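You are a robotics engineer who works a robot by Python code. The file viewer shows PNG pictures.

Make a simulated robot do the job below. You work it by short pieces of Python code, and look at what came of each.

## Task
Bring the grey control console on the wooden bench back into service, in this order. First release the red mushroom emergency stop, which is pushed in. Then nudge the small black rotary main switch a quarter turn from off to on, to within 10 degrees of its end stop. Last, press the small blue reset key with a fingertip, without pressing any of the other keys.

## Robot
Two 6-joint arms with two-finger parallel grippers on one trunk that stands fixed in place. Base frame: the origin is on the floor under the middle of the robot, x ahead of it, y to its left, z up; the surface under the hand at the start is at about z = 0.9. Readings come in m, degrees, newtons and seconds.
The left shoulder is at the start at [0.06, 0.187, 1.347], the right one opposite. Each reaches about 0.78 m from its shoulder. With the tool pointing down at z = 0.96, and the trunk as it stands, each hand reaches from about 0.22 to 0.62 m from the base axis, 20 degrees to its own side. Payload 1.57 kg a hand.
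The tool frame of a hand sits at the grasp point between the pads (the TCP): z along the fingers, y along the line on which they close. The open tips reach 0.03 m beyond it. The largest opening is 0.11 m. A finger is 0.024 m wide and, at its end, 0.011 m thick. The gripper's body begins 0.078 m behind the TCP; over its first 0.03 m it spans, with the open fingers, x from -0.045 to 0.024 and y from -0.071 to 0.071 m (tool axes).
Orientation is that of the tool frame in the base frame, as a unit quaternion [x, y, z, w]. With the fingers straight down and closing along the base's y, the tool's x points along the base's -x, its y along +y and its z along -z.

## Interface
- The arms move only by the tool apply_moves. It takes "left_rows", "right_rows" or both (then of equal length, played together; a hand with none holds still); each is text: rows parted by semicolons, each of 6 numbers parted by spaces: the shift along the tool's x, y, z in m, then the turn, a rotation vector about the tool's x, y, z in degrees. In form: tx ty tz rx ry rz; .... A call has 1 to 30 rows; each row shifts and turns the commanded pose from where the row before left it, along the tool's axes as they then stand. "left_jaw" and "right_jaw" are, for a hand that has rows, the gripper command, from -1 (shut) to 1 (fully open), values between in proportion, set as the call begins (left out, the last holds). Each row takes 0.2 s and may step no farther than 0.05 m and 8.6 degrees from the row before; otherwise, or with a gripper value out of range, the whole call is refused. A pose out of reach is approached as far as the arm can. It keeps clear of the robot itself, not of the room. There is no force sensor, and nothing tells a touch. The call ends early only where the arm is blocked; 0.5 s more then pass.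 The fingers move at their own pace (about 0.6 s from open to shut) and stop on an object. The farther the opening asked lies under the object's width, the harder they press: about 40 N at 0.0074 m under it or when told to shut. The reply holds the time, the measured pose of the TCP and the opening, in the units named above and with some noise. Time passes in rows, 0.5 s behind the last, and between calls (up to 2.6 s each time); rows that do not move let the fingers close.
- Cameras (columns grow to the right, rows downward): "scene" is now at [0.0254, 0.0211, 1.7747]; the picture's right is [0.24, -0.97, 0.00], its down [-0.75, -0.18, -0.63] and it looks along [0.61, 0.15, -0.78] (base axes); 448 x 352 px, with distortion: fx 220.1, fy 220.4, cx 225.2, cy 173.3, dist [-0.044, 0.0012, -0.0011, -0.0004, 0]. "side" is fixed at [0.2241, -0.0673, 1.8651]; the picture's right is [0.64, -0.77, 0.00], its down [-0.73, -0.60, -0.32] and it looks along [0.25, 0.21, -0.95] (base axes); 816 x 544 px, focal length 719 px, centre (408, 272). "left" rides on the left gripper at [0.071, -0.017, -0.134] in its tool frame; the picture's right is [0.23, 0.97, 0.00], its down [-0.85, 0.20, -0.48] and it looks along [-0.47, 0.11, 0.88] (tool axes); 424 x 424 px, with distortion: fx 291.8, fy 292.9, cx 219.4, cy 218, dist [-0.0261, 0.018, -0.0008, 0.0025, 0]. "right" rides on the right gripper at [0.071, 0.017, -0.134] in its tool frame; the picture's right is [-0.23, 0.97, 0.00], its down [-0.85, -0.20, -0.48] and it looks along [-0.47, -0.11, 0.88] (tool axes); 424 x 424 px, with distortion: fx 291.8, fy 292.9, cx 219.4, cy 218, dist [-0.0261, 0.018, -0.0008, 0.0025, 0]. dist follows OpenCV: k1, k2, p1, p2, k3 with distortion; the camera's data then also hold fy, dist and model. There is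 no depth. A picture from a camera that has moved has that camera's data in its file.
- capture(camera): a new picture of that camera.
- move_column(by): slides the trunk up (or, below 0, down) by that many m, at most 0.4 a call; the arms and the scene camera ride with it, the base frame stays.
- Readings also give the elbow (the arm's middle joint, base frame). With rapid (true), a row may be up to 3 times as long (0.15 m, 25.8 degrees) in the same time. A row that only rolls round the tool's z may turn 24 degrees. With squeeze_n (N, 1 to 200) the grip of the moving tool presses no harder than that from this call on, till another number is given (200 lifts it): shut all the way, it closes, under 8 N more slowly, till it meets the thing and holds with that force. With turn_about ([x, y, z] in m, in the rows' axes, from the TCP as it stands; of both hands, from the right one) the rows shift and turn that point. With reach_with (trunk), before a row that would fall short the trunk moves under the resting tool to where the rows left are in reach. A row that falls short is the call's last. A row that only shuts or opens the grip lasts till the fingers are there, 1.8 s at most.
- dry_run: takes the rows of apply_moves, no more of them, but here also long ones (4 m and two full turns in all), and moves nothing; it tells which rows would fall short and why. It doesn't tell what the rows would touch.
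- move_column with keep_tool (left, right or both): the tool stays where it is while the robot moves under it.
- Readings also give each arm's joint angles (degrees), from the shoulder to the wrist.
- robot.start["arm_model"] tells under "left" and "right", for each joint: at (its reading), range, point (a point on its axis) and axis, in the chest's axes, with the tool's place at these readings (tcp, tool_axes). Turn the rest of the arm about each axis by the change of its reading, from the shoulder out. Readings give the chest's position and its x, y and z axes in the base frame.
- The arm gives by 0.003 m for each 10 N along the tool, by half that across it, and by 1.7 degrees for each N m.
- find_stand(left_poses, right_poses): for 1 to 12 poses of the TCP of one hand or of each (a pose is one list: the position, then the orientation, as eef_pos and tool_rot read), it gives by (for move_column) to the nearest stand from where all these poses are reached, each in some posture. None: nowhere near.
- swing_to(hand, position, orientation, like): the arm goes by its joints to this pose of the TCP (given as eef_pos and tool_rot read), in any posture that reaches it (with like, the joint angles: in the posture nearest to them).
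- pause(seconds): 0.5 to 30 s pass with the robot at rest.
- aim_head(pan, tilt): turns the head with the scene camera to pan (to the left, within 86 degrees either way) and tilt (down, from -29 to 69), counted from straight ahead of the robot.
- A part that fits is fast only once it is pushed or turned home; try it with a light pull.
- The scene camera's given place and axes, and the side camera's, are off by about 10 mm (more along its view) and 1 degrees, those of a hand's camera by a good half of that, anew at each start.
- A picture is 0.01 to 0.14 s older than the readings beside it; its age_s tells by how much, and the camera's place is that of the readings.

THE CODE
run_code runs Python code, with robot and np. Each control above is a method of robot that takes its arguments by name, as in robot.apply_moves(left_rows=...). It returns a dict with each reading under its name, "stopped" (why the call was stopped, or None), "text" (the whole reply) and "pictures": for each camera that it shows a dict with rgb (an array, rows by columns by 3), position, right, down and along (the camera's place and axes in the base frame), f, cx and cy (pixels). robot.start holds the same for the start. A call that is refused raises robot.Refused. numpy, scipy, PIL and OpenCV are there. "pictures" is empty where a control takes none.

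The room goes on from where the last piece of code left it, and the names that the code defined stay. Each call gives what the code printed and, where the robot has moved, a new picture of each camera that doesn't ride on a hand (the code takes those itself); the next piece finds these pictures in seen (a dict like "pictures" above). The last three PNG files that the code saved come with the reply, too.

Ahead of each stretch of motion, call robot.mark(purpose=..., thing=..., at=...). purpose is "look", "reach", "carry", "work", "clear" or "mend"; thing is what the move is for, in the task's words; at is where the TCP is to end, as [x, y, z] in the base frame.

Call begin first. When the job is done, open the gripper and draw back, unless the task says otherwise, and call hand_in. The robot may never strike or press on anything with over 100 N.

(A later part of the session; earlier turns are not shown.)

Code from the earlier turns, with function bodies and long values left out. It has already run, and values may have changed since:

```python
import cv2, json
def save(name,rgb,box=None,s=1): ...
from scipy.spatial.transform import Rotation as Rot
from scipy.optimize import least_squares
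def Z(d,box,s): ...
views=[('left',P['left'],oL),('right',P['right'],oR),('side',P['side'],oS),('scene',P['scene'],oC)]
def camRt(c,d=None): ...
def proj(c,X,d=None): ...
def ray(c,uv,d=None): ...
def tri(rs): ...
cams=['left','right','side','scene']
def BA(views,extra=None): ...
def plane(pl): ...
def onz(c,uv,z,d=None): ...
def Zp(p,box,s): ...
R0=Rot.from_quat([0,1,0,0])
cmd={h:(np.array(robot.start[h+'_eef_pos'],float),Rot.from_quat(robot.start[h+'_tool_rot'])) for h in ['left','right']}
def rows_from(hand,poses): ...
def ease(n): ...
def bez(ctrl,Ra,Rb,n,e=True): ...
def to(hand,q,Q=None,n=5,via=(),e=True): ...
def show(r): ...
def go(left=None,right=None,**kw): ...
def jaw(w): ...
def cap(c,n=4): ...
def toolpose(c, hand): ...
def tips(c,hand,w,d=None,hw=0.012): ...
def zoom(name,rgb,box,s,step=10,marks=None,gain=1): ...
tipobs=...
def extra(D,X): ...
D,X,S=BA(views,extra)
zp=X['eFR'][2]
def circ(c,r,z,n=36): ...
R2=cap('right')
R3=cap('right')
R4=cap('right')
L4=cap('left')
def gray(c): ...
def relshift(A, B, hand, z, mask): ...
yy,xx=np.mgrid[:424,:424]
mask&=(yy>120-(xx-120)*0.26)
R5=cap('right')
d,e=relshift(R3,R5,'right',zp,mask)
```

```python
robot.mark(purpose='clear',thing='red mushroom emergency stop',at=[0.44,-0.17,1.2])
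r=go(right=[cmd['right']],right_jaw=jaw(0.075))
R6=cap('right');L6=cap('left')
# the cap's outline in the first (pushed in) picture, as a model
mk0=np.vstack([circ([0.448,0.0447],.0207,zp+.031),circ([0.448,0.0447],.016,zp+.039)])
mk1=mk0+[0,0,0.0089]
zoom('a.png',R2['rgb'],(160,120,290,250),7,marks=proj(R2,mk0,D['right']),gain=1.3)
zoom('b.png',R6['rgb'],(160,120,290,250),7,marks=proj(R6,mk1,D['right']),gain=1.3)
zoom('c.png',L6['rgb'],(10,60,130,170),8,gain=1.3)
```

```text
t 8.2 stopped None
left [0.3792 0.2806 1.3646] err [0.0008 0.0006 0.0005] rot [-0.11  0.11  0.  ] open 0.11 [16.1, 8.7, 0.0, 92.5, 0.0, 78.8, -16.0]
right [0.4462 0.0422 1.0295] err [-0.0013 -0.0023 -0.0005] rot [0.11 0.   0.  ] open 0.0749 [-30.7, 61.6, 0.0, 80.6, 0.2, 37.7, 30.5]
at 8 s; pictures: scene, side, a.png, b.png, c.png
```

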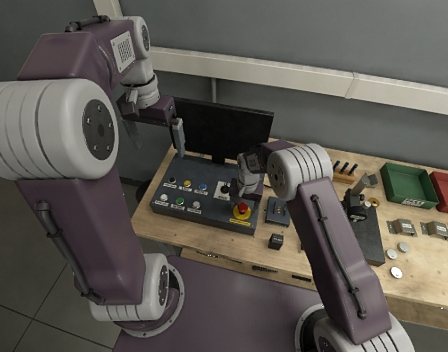

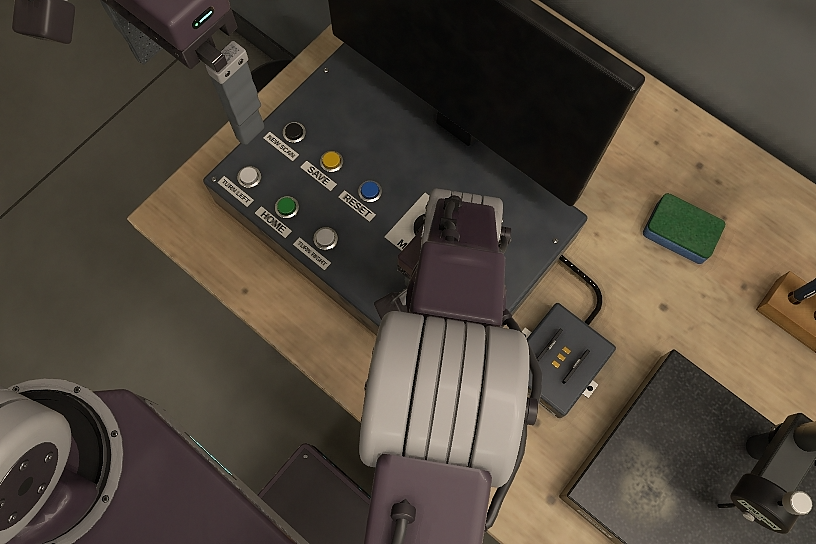

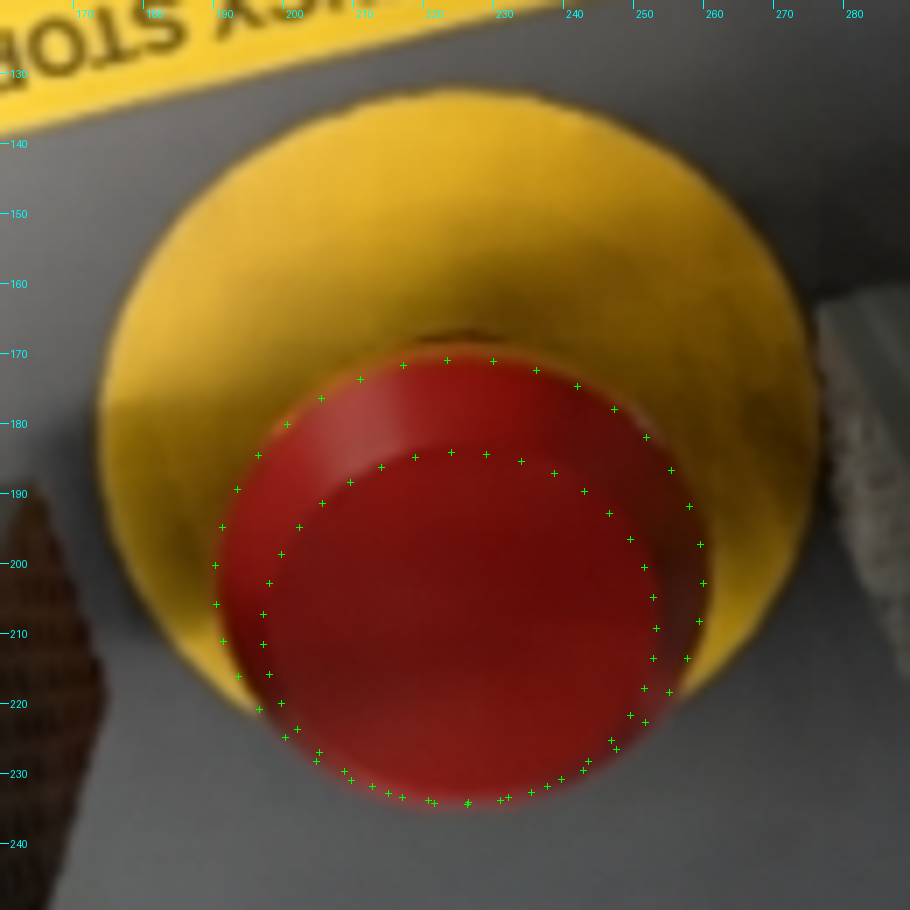

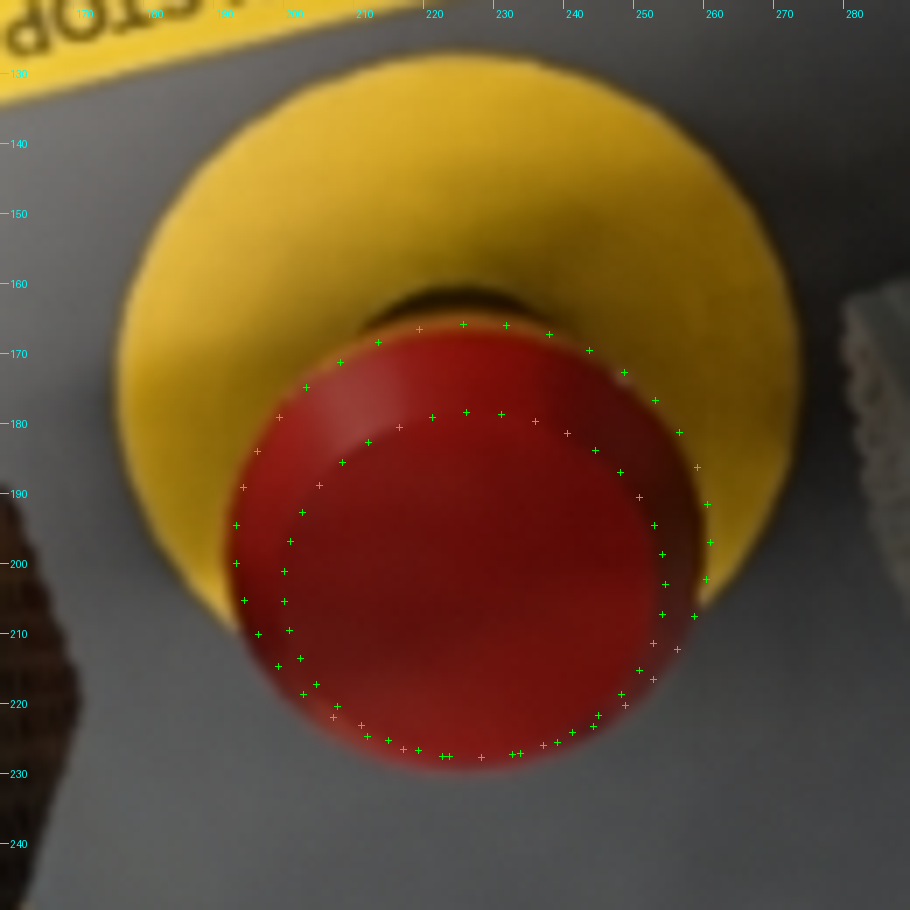

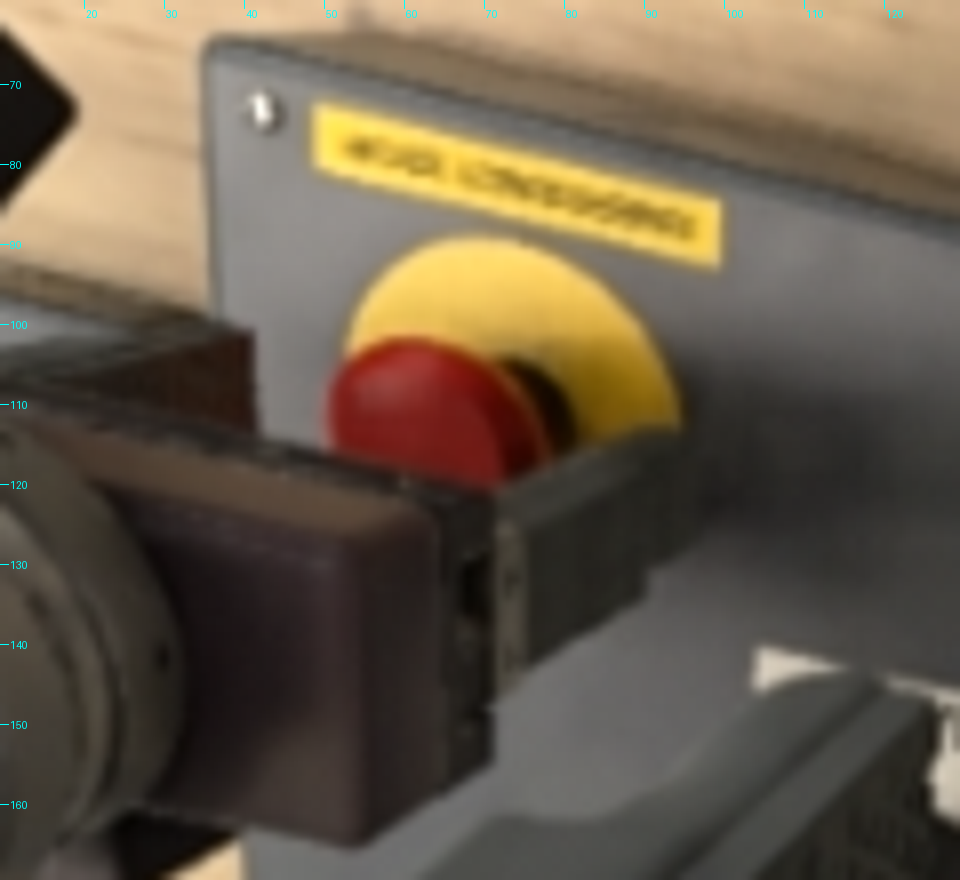

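```python
robot.mark(purpose='clear',thing='red mushroom emergency stop',at=[0.43,-0.09,1.21])
r=go(right=to('right',[0.43,-0.09,1.21],n=7,via=[[0.4475,0.0445,1.15]]),right_jaw=1,squeeze_n=200)
R7=cap('right');S7=cap('side')
zoom('a.png',S7['rgb'],(340,160,500,360),6,gain=1.4)
zoom('b.png',R7['rgb'],(280,40,424,220),6,gain=1.6)
pth=to('left',[0.553,0.158,1.075],R0,n=11,via=[[0.53,0.175,1.2]])
d=robot.dry_run(left_rows=rows_from('left',pth+[(np.array(p),R0) for p in [[0.56,0.158,1.012],[0.565,0.13,1.012],[0.548,0.108,1.012],[0.548,0.11,1.05],[0.522,0.23,1.05],[0.522,0.23,1.0]]]));print(d['text'])
```

```text
t 10.2 stopped None
left [0.3798 0.2794 1.3641] err [ 0.0014 -0.0006  0.    ] rot [0.   0.11 0.  ] open 0.11 [16.0, 8.9, 0.0, 92.3, 0.0, 78.9, -16.0]
right [ 0.4286 -0.0903  1.2111] err [-0.0014 -0.0003  0.0011] rot [0.11 0.   0.  ] open 0.1099 [-14.6, 27.5, 0.0, 100.9, 0.2, 51.6, 14.4]
every row is in reach
at 10 s; pictures: scene, side, a.png, b.png
```

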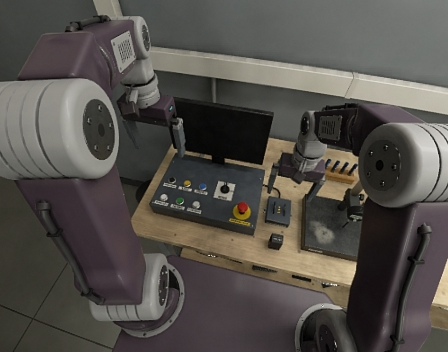

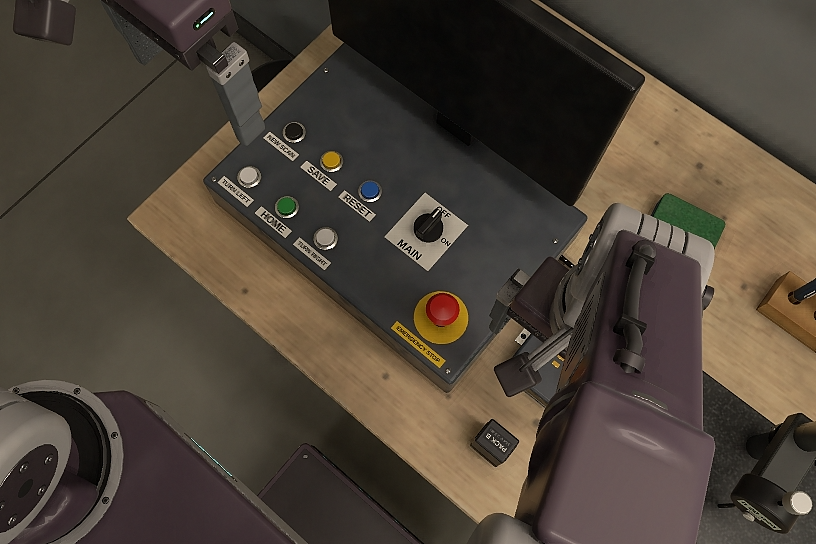

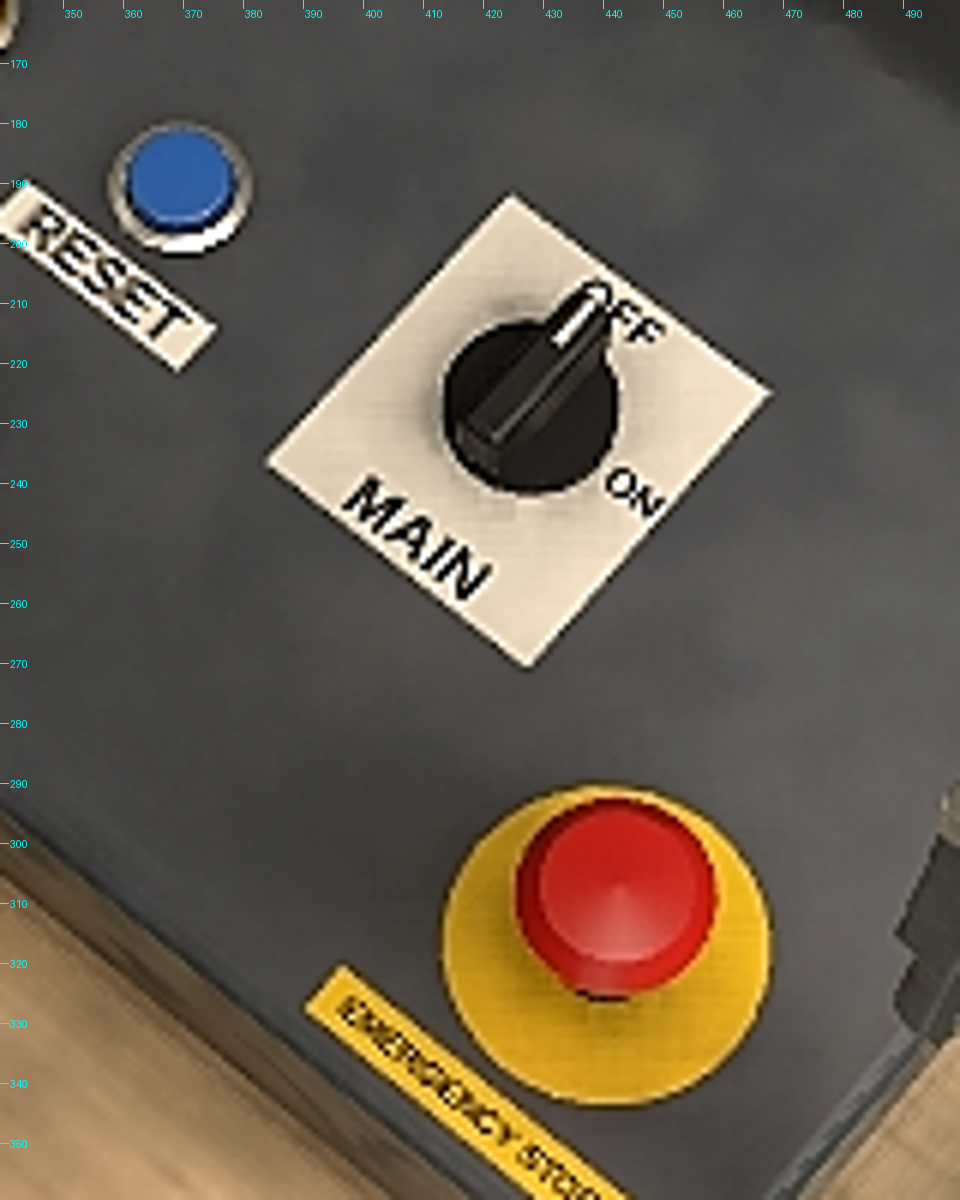

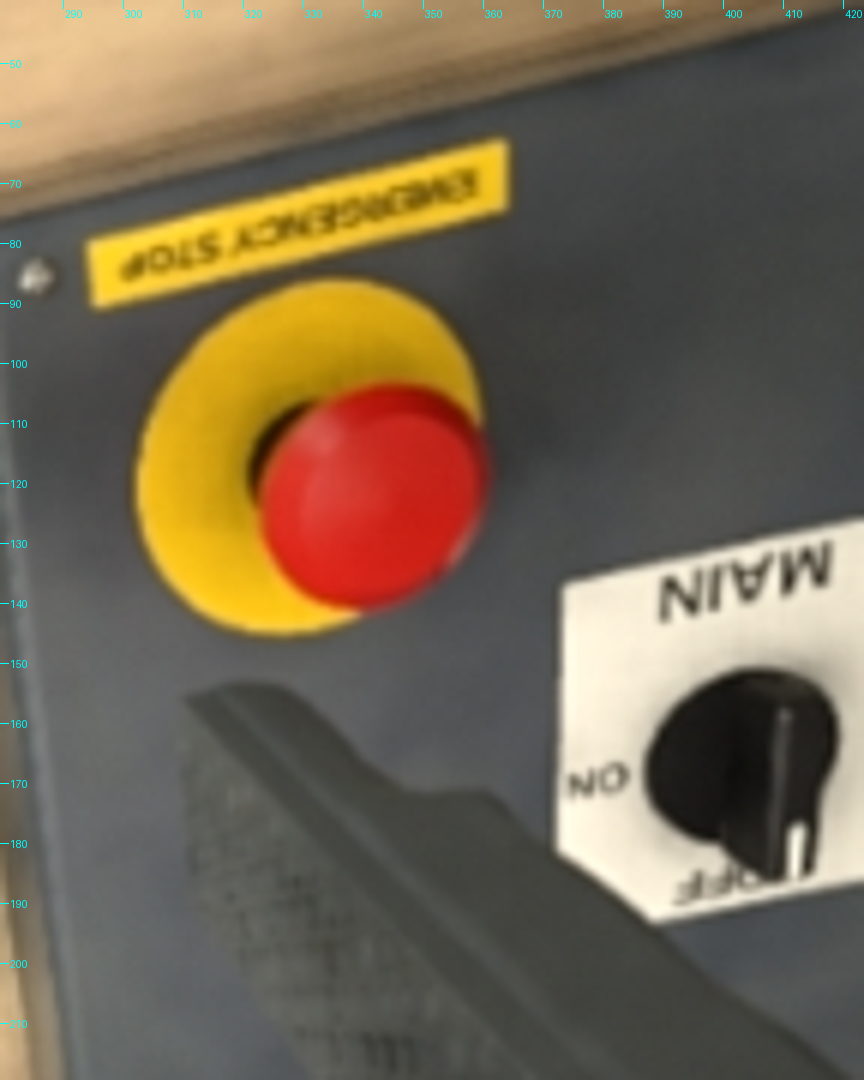

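```python
robot.mark(purpose='reach',thing='small black rotary main switch',at=[0.555,0.160,1.012])
r=go(left=pth,left_jaw=-1)
L8=cap('left');R8=cap('right');S8=cap('side')
print(toolpose(L8,'left')[1])
zoom('a.png',L8['rgb'],(0,0,424,300),3.3,step=20,gain=1.3)
zoom('b.png',L8['rgb'],(120,100,280,250),8,gain=1.8,marks=tips(L8,'left',0.0,D['left']))
```

```text
t 13.4 stopped None
left [0.5528 0.1566 1.077 ] err [-0.0002 -0.0014  0.002 ] rot [ 0.11 -0.11  0.  ] open 0.0 [-3.7, 63.2, 0.0, 63.9, -0.1, 52.6, 3.8]
right [ 0.4288 -0.0906  1.2113] err [-0.0012 -0.0006  0.0013] rot [0.11 0.11 0.  ] open 0.1099 [-14.7, 27.3, 0.0, 101.1, 0.1, 51.6, 14.5]
[0.552  0.1566 1.0769]
at 13 s; pictures: scene, side, a.png, b.png
```

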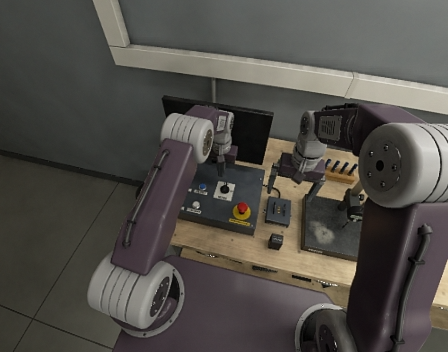

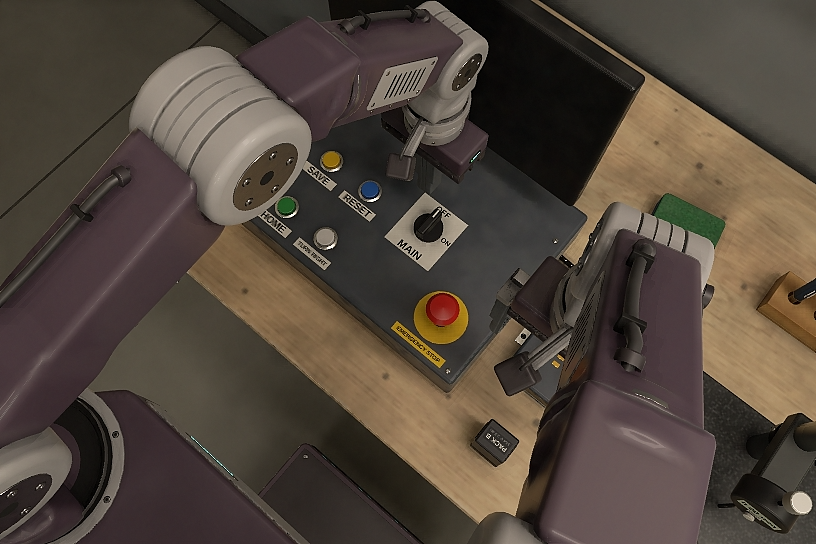

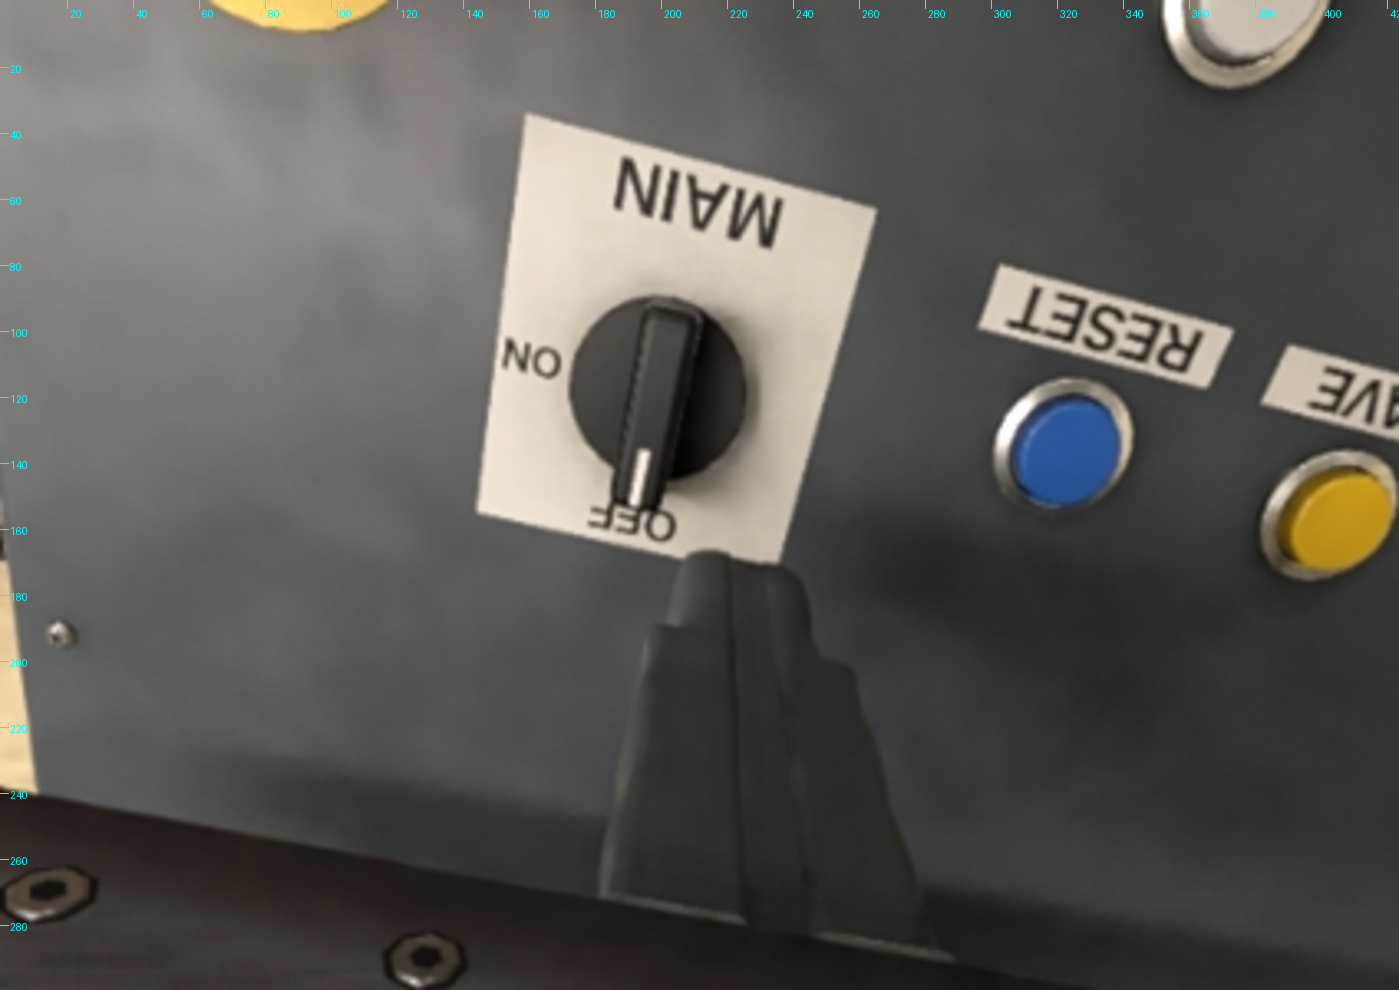

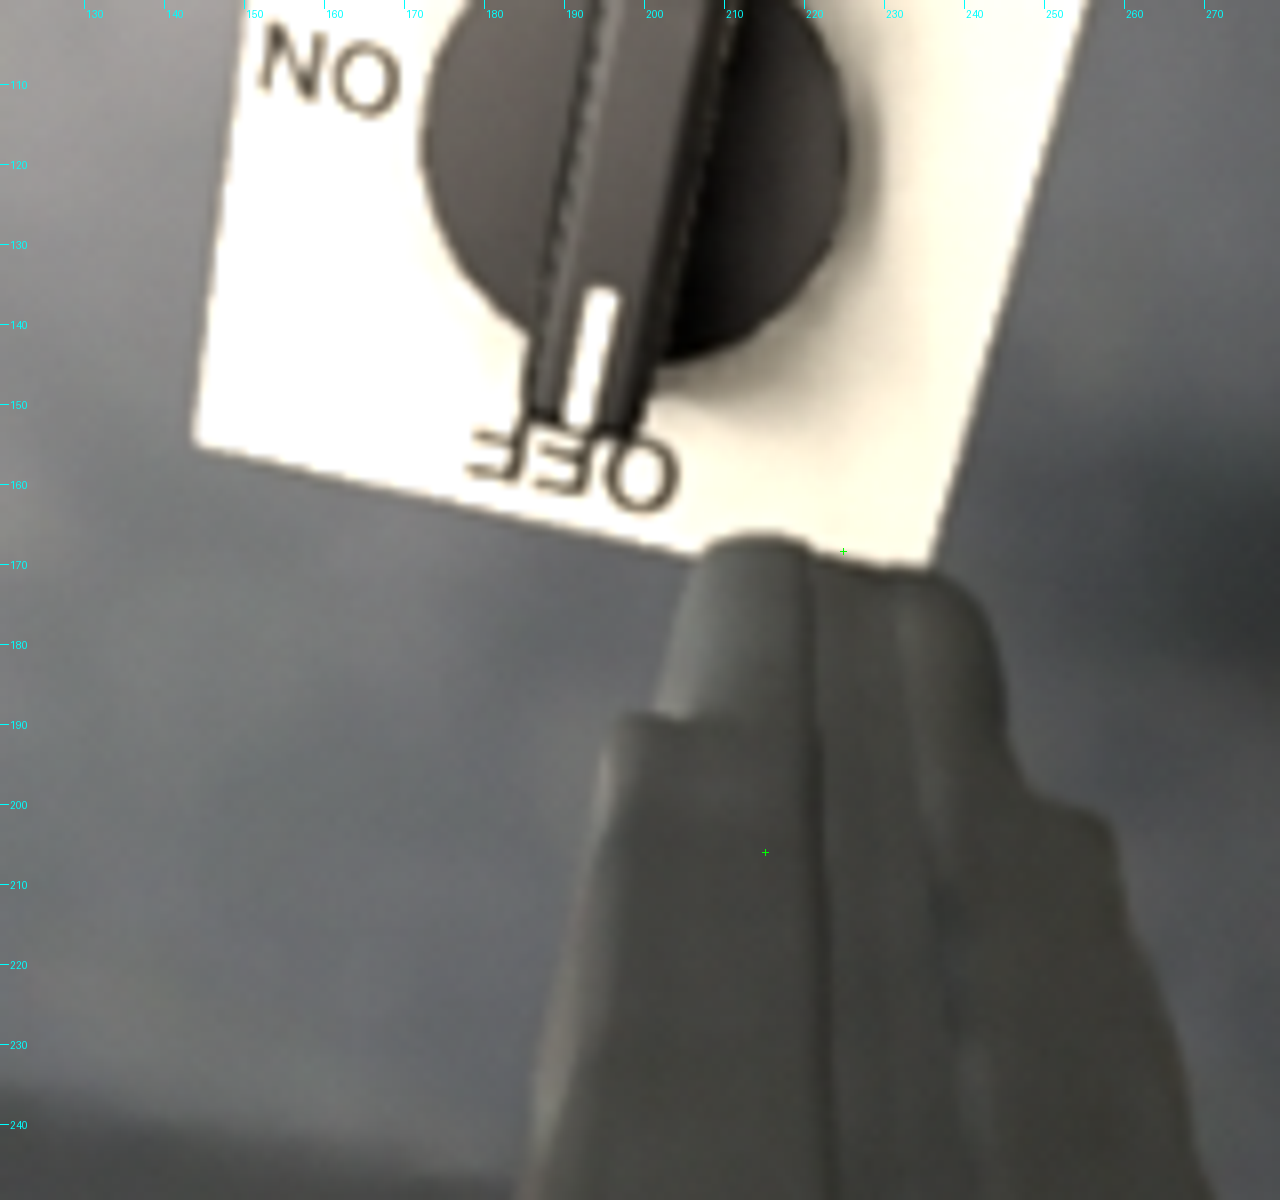

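```python
oL8=Z(dict(mFR=(526,113),mFL=(878,209),mBR=(476,513),mBL=(779,573),rFR=(1000,263),rFL=(1235,328),rBL=(1211,390),rBR=(977,327),blue=(1067,451),yel=(1338,521),sBR=(61,634),mark=(640,478)),(0,0),3.3)
oR2=Z(dict(sFR=(142,190),eFR=(199,144),eBR=(228,232),eBL=(794,96),k3=(143,55)),(100,90),4.5)
oR7=Z(dict(sFR=(36,275),eFR=(86,241),eFL=(507,138),eBL=(510,210),eBR=(93,310),mFR=(561,584),mark=(797,851)),(280,40),6)
views+= [('left',L8,oL8),('right',R2,oR2),('right',R7,oR7)]
tipobs.append(('left',L8,0.0,np.array([Zp((845,556),(120,100),8)]*4),[1,0,0,0]))
def BA2(views,tipz_sd=0.0015):
    names=sorted({k for _,_,o in views for k in o if sum(k in oo for _,_,oo in views)>1})
    X0=np.array([X[k] if k in X else tri([ray(c,o[k]) for _,c,o in views if k in o]) for k in names]);nv=len(views)
    def f(p):
        Dd={c:p[6*i:6*i+6] for i,c in enumerate(cams)};E=p[24:24+6*nv].reshape(-1,6);tz=p[24+6*nv];XX=p[25+6*nv:].reshape(-1,3);r=[]
        for (n,c,o),e_ in zip(views,E):
            ks=[k for k in o if k in names]
            e=proj(c,XX[[names.index(k) for k in ks]],Dd[n]+e_)-np.array([o[k] for k in ks])
            w=np.array([0.3 if k in('red','k1','k2','k3') else 1 for k in ks])[:,None]
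            r.append((e*w).ravel()/0.35);r.append(e_[:3]/0.001);r.append(e_[3:]/np.radians(.15))
        for n in cams:
            s=0.55 if n in('left','right') else 1
            r.append(Dd[n][:3]/(np.array([.006,.006,.012])*s));r.append(Dd[n][3:]/(np.radians(.7)*s))
        for h,c,w,o,wt in tipobs:
            T,pp=toolpose(c,h)
            q=proj(c,np.array([pp+T@np.array([a*.012,b*w/2,0.03+tz]) for b in(-1,1) for a in(1,-1)]),Dd[h])
            r.append(((q-o)*np.array(wt)[:,None]).ravel()/0.8)
        r.append([tz/tipz_sd])
        zs=np.array([XX[i][2] for i,k in enumerate(names) if k[0] in 'emr' and k[1] in 'FB'])
        r.append((zs-zs.mean())/0.0005)
        return np.concatenate(r)
    s=least_squares(f,np.r_[np.concatenate([D[c] for c in cams]),np.zeros(6*nv+1),X0.ravel()],x_scale=0.01,loss='soft_l1',f_scale=2)
    sd=np.sqrt(np.diag(np.linalg.inv(s.jac.T@s.jac)))
    print('rms',np.sqrt(np.mean(s.fun**2)),'tipz',s.x[24+6*nv],sd[24+6*nv])
    return {c:s.x[6*i:6*i+6] for i,c in enumerate(cams)},s.x[24:24+6*nv].reshape(-1,6),dict(zip(names,s.x[25+6*nv:].reshape(-1,3))),dict(zip(names,sd[25+6*nv:].reshape(-1,3)))
D,E,X,S=BA2(views)
for c in cams: print(c,D[c][:3],np.degrees(D[c][3:]))
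print(E)
for k in ['red','blue','yel','mark','eFR','mFL','mFR','mBL','mBR','k2']: print(k,X[k],S[k])
zp=X['mFL'][2]
dL8=D['left']+E[5];dR7=D['right']+E[7];dS=D['side']+E[2]
for h in [0.004,0.007,0.01]:
    print(h,onz(L8,Zp((658,388),(0,0),3.3),zp+h,dL8),onz(R7,Zp((742,757),(280,40),6),zp+h,dR7),onz(S7,Zp((531,407),(340,160),6),zp+h,dS))
zoom('a.png',L8['rgb'],(160,80,240,165),12,gain=2)
```

```text
rms 0.5839095030890804 tipz -0.00013626383114013812 0.0013967939409088089
left [-0.0013  0.002   0.0099] [-0.1883  0.5899 -0.0713]
right [-0.0017  0.0022 -0.0043] [-0.0033 -0.0567 -0.3113]
side [ 0.0047 -0.0006  0.0013] [-0.0958  0.4459 -0.7215]
scene [0.0002 0.0058 0.0132] [-1.7268  0.6163 -0.3875]
[[ 0.      0.0002  0.0003  0.0009  0.0006 -0.0004]
 [-0.0001  0.0002 -0.0004  0.0002 -0.0006 -0.0006]
 [ 0.0001 -0.      0.     -0.0001  0.0003 -0.0005]
 [ 0.      0.0001  0.0001 -0.0009  0.0005 -0.0003]
 [ 0.0002 -0.0002 -0.0006  0.0004  0.0007 -0.0003]
 [-0.0006  0.0002  0.0011 -0.0016 -0.0001  0.    ]
 [-0.     -0.0004 -0.0006  0.0006 -0.0002  0.0003]
 [ 0.0002 -0.0001  0.0001  0.0001  0.0002  0.0003]]
red [0.447  0.045  1.0065] [0.0012 0.0009 0.0033]
blue [0.522  0.2309 0.9762] [0.001  0.0009 0.0023]
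yel [0.5222 0.3011 0.9771] [0.0011 0.0011 0.0022]
mark [0.545  0.1357 0.9973] [0.001  0.0007 0.0021]
eFR [0.3951 0.0047 0.9694] [0.0008 0.0007 0.002 ]
mFL [0.4845 0.1735 0.9696] [0.0009 0.0007 0.002 ]
mFR [0.4846 0.0977 0.9696] [0.0009 0.0007 0.002 ]
mBL [0.5695 0.1741 0.9697] [0.0011 0.0008 0.002 ]
mBR [0.5704 0.0976 0.9699] [0.0011 0.0008 0.002 ]
k2 [0.3535 0.06   0.8938] [0.0011 0.0011 0.0043]
0.004 [0.5307 0.1352 0.9736] [0.5315 0.1361 0.9736] [0.5313 0.1358 0.9736]
0.007 [0.5301 0.1353 0.9766] [0.5301 0.1344 0.9766] [0.5302 0.1351 0.9766]
0.01 [0.5296 0.1353 0.9796] [0.5287 0.1327 0.9796] [0.5292 0.1344 0.9796]
at 13 s; pictures: a.png
```

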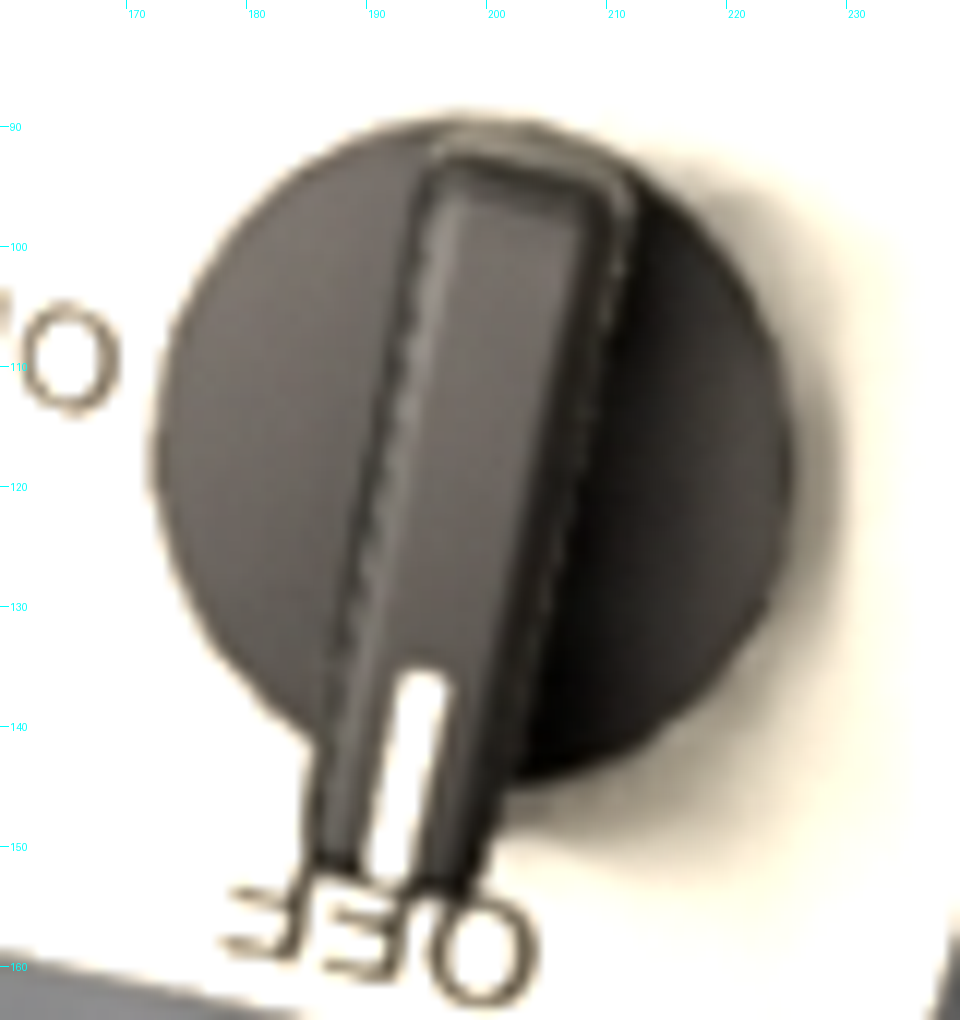

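```python
zt=zp+0.0265
for p in [(432,160),(625,195),(490,900),(312,872),(422,672),(388,890)]:
    print(onz(L8,Zp(p,(160,80),12),zt,dL8))
for p in [(150,460),(792,470)]: print(onz(L8,Zp(p,(160,80),12),zp+.006,dL8))
K=np.array([0.5303,0.1354])
def knob(th=0):
    pts=[]
    for z in [zp+.006,zt]:
        for a,b in zip([(-.0185,-.0055),(.0205,-.0055),(.0205,.0055),(-.0185,.0055)],[(.0205,-.0055),(.0205,.0055),(-.0185,.0055),(-.0185,-.0055)]):
            for u in np.linspace(0,1,6,endpoint=False): pts.append([a[0]+(b[0]-a[0])*u,a[1]+(b[1]-a[1])*u,z])
    pts=Rot.from_euler('z',-th,degrees=True).apply(np.array(pts))+[*K,0]
    return np.vstack([pts,circ(K,.019,zp+.006)])
zoom('a.png',L8['rgb'],(160,80,240,165),10,gain=2,marks=proj(L8,knob(),dL8))
zoom('b.png',R7['rgb'],(374,140,424,195),15,gain=2.5,marks=proj(R7,knob(),dR7))
zoom('c.png',S7['rgb'],(405,200,455,250),15,gain=2.5,marks=proj(S7,knob(),dS))
# fingertip outline in tool axes
T,p=toolpose(L8,'left')
for uv in [(690,560),(653,712),(615,712),(1003,680),(1030,795),(1112,825)]:
    t,v=ray(L8,Zp(uv,(120,100),8),D['left']);t=T.T@(t-p);v=T.T@v
    print(uv,t+v*(0.012-t[0])/v[0])
```

```text
[0.5121 0.1304 0.9961]
[0.5115 0.141  0.9961]
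[0.5516 0.1418 0.9961]
[0.5524 0.1311 0.9961]
[0.5393 0.1352 0.9961]
[0.5524 0.1358 0.9961]
[0.5354 0.1158 0.9756]
[0.5269 0.1549 0.9756]
(690, 560) [ 0.012  -0.0108  0.0215]
(653, 712) [ 0.012  -0.012  -0.0046]
(615, 712) [ 0.012  -0.0141 -0.0057]
(1003, 680) [0.012  0.0099 0.0124]
(1030, 795) [ 0.012   0.0101 -0.0047]
(1112, 825) [ 0.012   0.0147 -0.0064]
at 13 s; pictures: a.png, b.png, c.png
```

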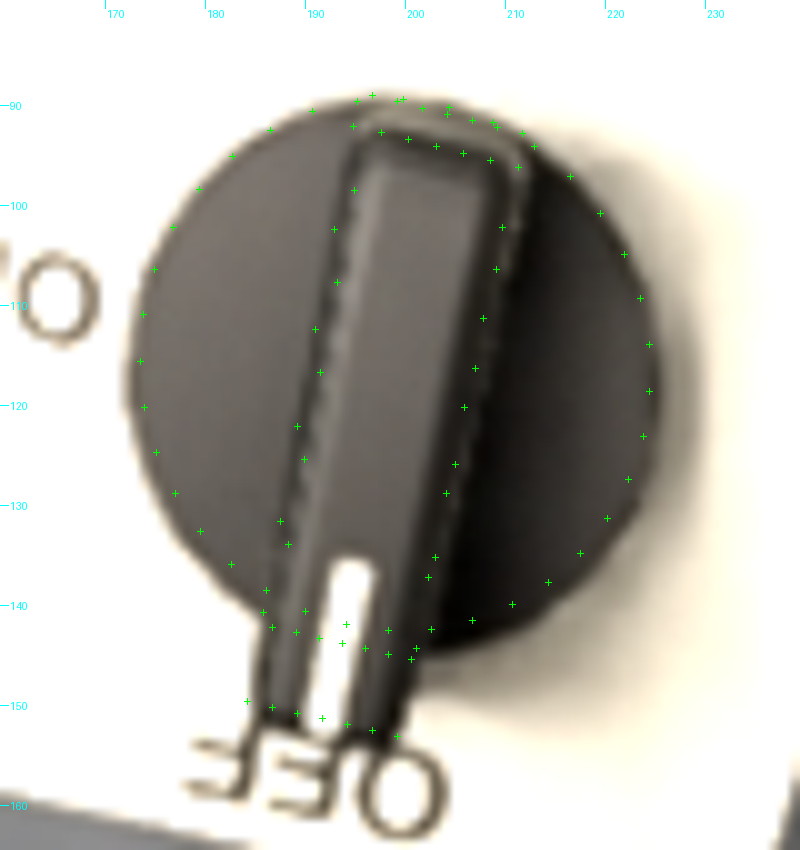

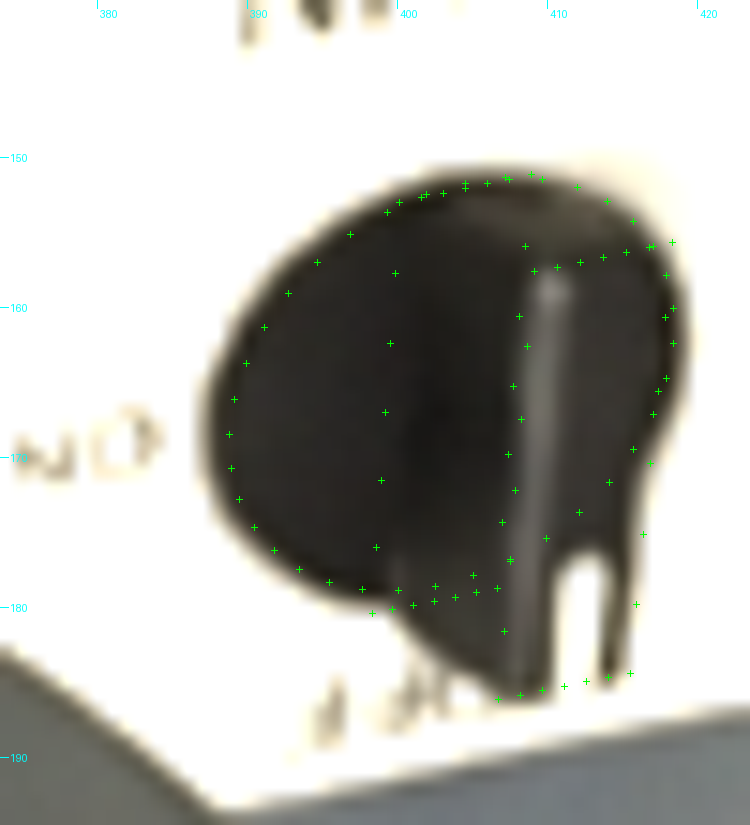

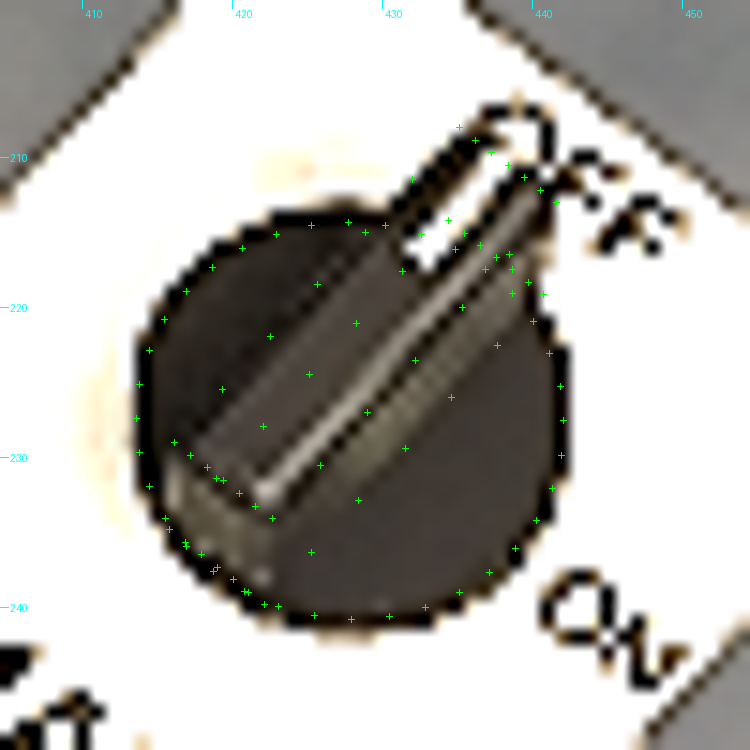

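```python
K=np.array([0.5308,0.1355])
robot.mark(purpose='reach',thing='small black rotary main switch',at=[0.557,0.158,1.012])
r=go(left=to('left',[0.557,0.158,1.0115],n=4,via=[[0.557,0.159,1.05]]))
L9=cap('left');R9=cap('right');S9=cap('side')
print(toolpose(L9,'left')[1])
zoom('a.png',L9['rgb'],(120,60,300,230),6,gain=1.8,marks=proj(L9,knob(),D['left']))
zoom('b.png',R9['rgb'],(344,130,424,230),9,gain=2)
zoom('c.png',S9['rgb'],(385,170,475,260),10,gain=2)
```

```text
t 14.6 stopped None
left [0.5559 0.1567 1.0135] err [-0.0011 -0.0013  0.002 ] rot [ 0.11 -0.11  0.  ] open 0.0 [-3.7, 73.1, 0.0, 58.0, -0.1, 48.7, 3.8]
right [ 0.4287 -0.0906  1.2114] err [-0.0013 -0.0006  0.0014] rot [0.11 0.11 0.  ] open 0.1099 [-14.7, 27.2, 0.0, 101.2, 0.1, 51.6, 14.5]
[0.555  0.1566 1.0134]
at 15 s; pictures: scene, side, a.png, b.png, c.png
```

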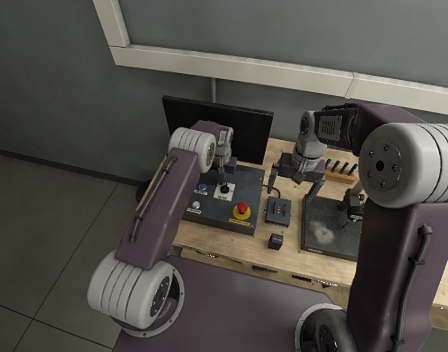

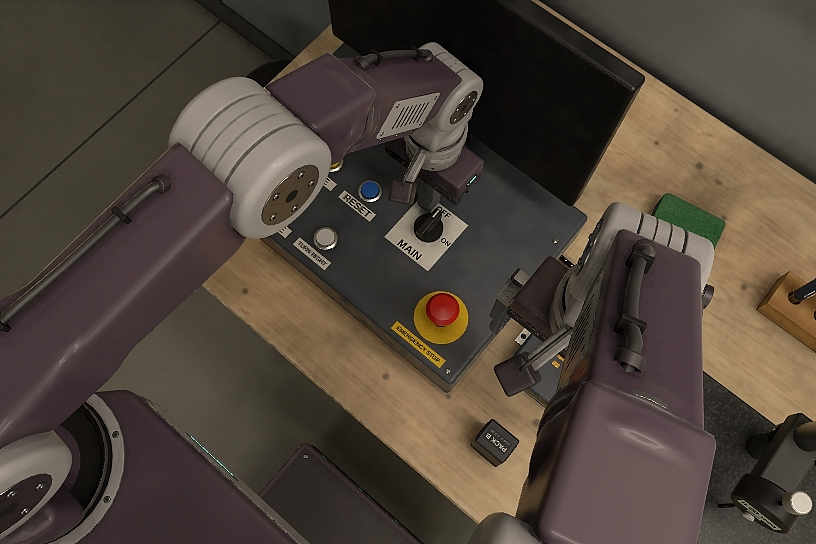

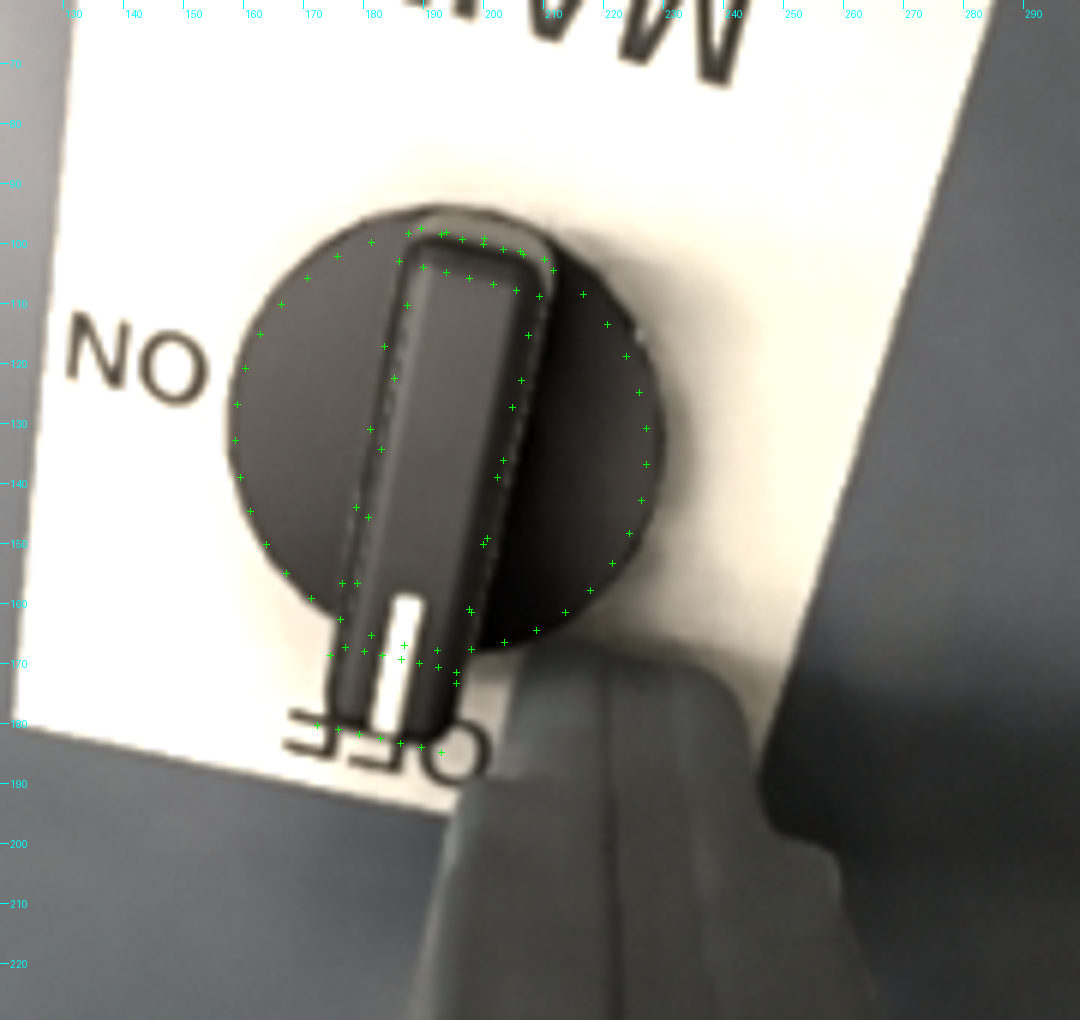

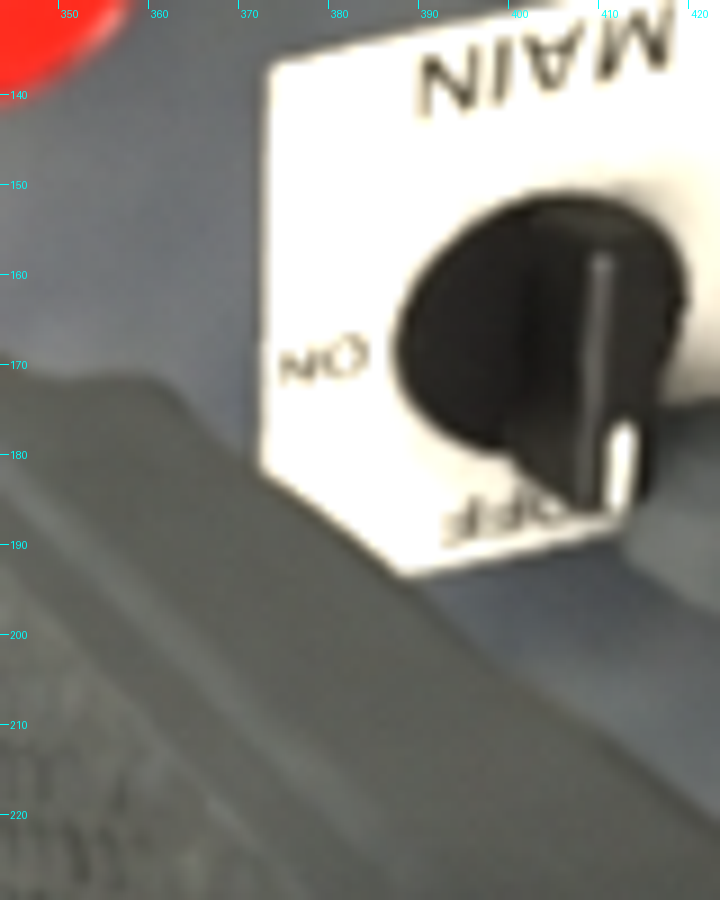

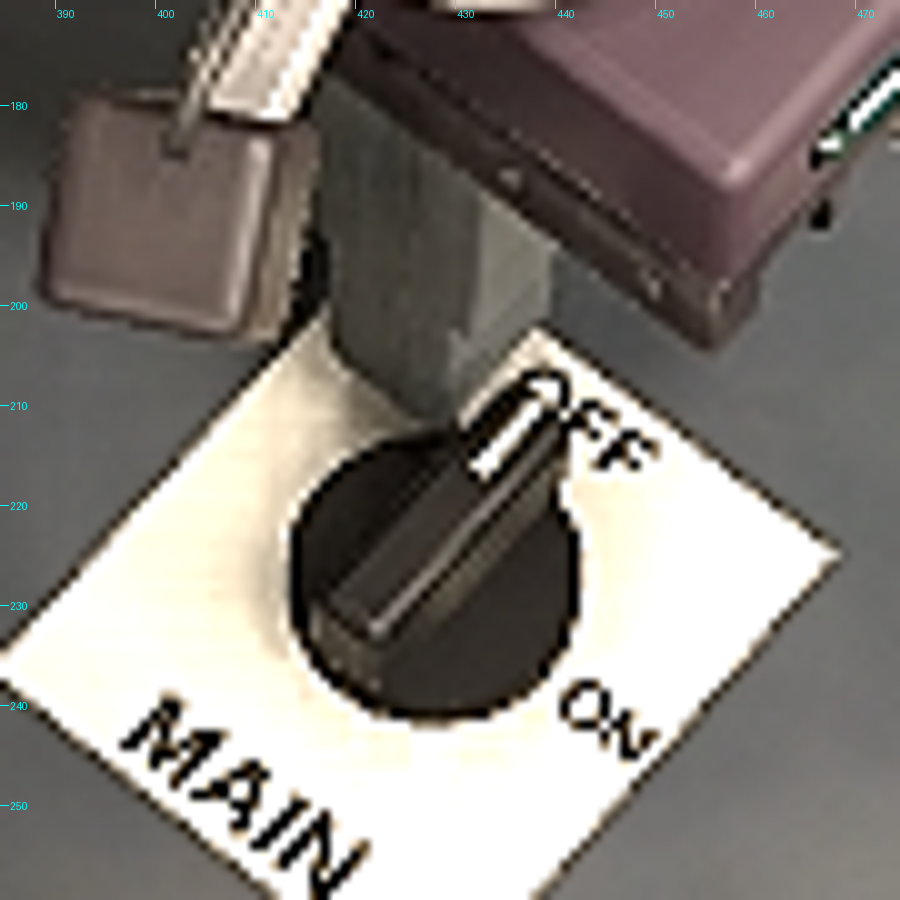

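```python
Kc=np.array([0.5312,0.1362])
def arcp(th,r,h=0.0055):
    a=np.radians(th);c=Kc+r*np.array([np.cos(a),-np.sin(a)])+h*np.array([np.sin(a),np.cos(a)])
    return (np.array([c[0]+.012,c[1]+.011,1.0115]),R0)
arc=[arcp(0,.0135),arcp(15,.0135),arcp(30,.0135),arcp(45,.0135),arcp(60,.014),arcp(73,.015),arcp(84,.016),arcp(90,.0165,.005)]
print(np.array([a[0] for a in arc]))
robot.mark(purpose='work',thing='small black rotary main switch',at=arc[-1][0].round(4).tolist())
r=go(left=arc)
L10=cap('left');R10=cap('right');S10=cap('side')
print(toolpose(L10,'left')[1])
zoom('a.png',L10['rgb'],(150,70,330,240),6,gain=1.8,marks=proj(L10,knob(90),D['left']))
zoom('b.png',R10['rgb'],(344,130,424,230),9,gain=2,marks=proj(R10,knob(90),dR7))
zoom('c.png',S10['rgb'],(385,170,475,260),10,gain=2)
```

```text
[[0.5567 0.1527 1.0115]
 [0.5577 0.149  1.0115]
 [0.5576 0.1452 1.0115]
 [0.5566 0.1415 1.0115]
 [0.555  0.1378 1.0115]
 [0.5528 0.1345 1.0115]
 [0.5503 0.1319 1.0115]
 [0.5482 0.1307 1.0115]]
t 16.4 stopped None
left [0.5477 0.1289 1.0115] err [-0.0005 -0.0018  0.    ] rot [ 0.23 -0.34  0.  ] open 0.0 [-6.9, 71.8, 0.0, 61.5, -0.3, 46.4, 7.2]
right [ 0.4288 -0.0907  1.2112] err [-0.0012 -0.0007  0.0012] rot [0.11 0.11 0.  ] open 0.1099 [-14.7, 27.2, 0.0, 101.1, 0.1, 51.6, 14.6]
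[0.548  0.1288 1.0126]
at 16 s; pictures: scene, side, a.png, b.png, c.png
```

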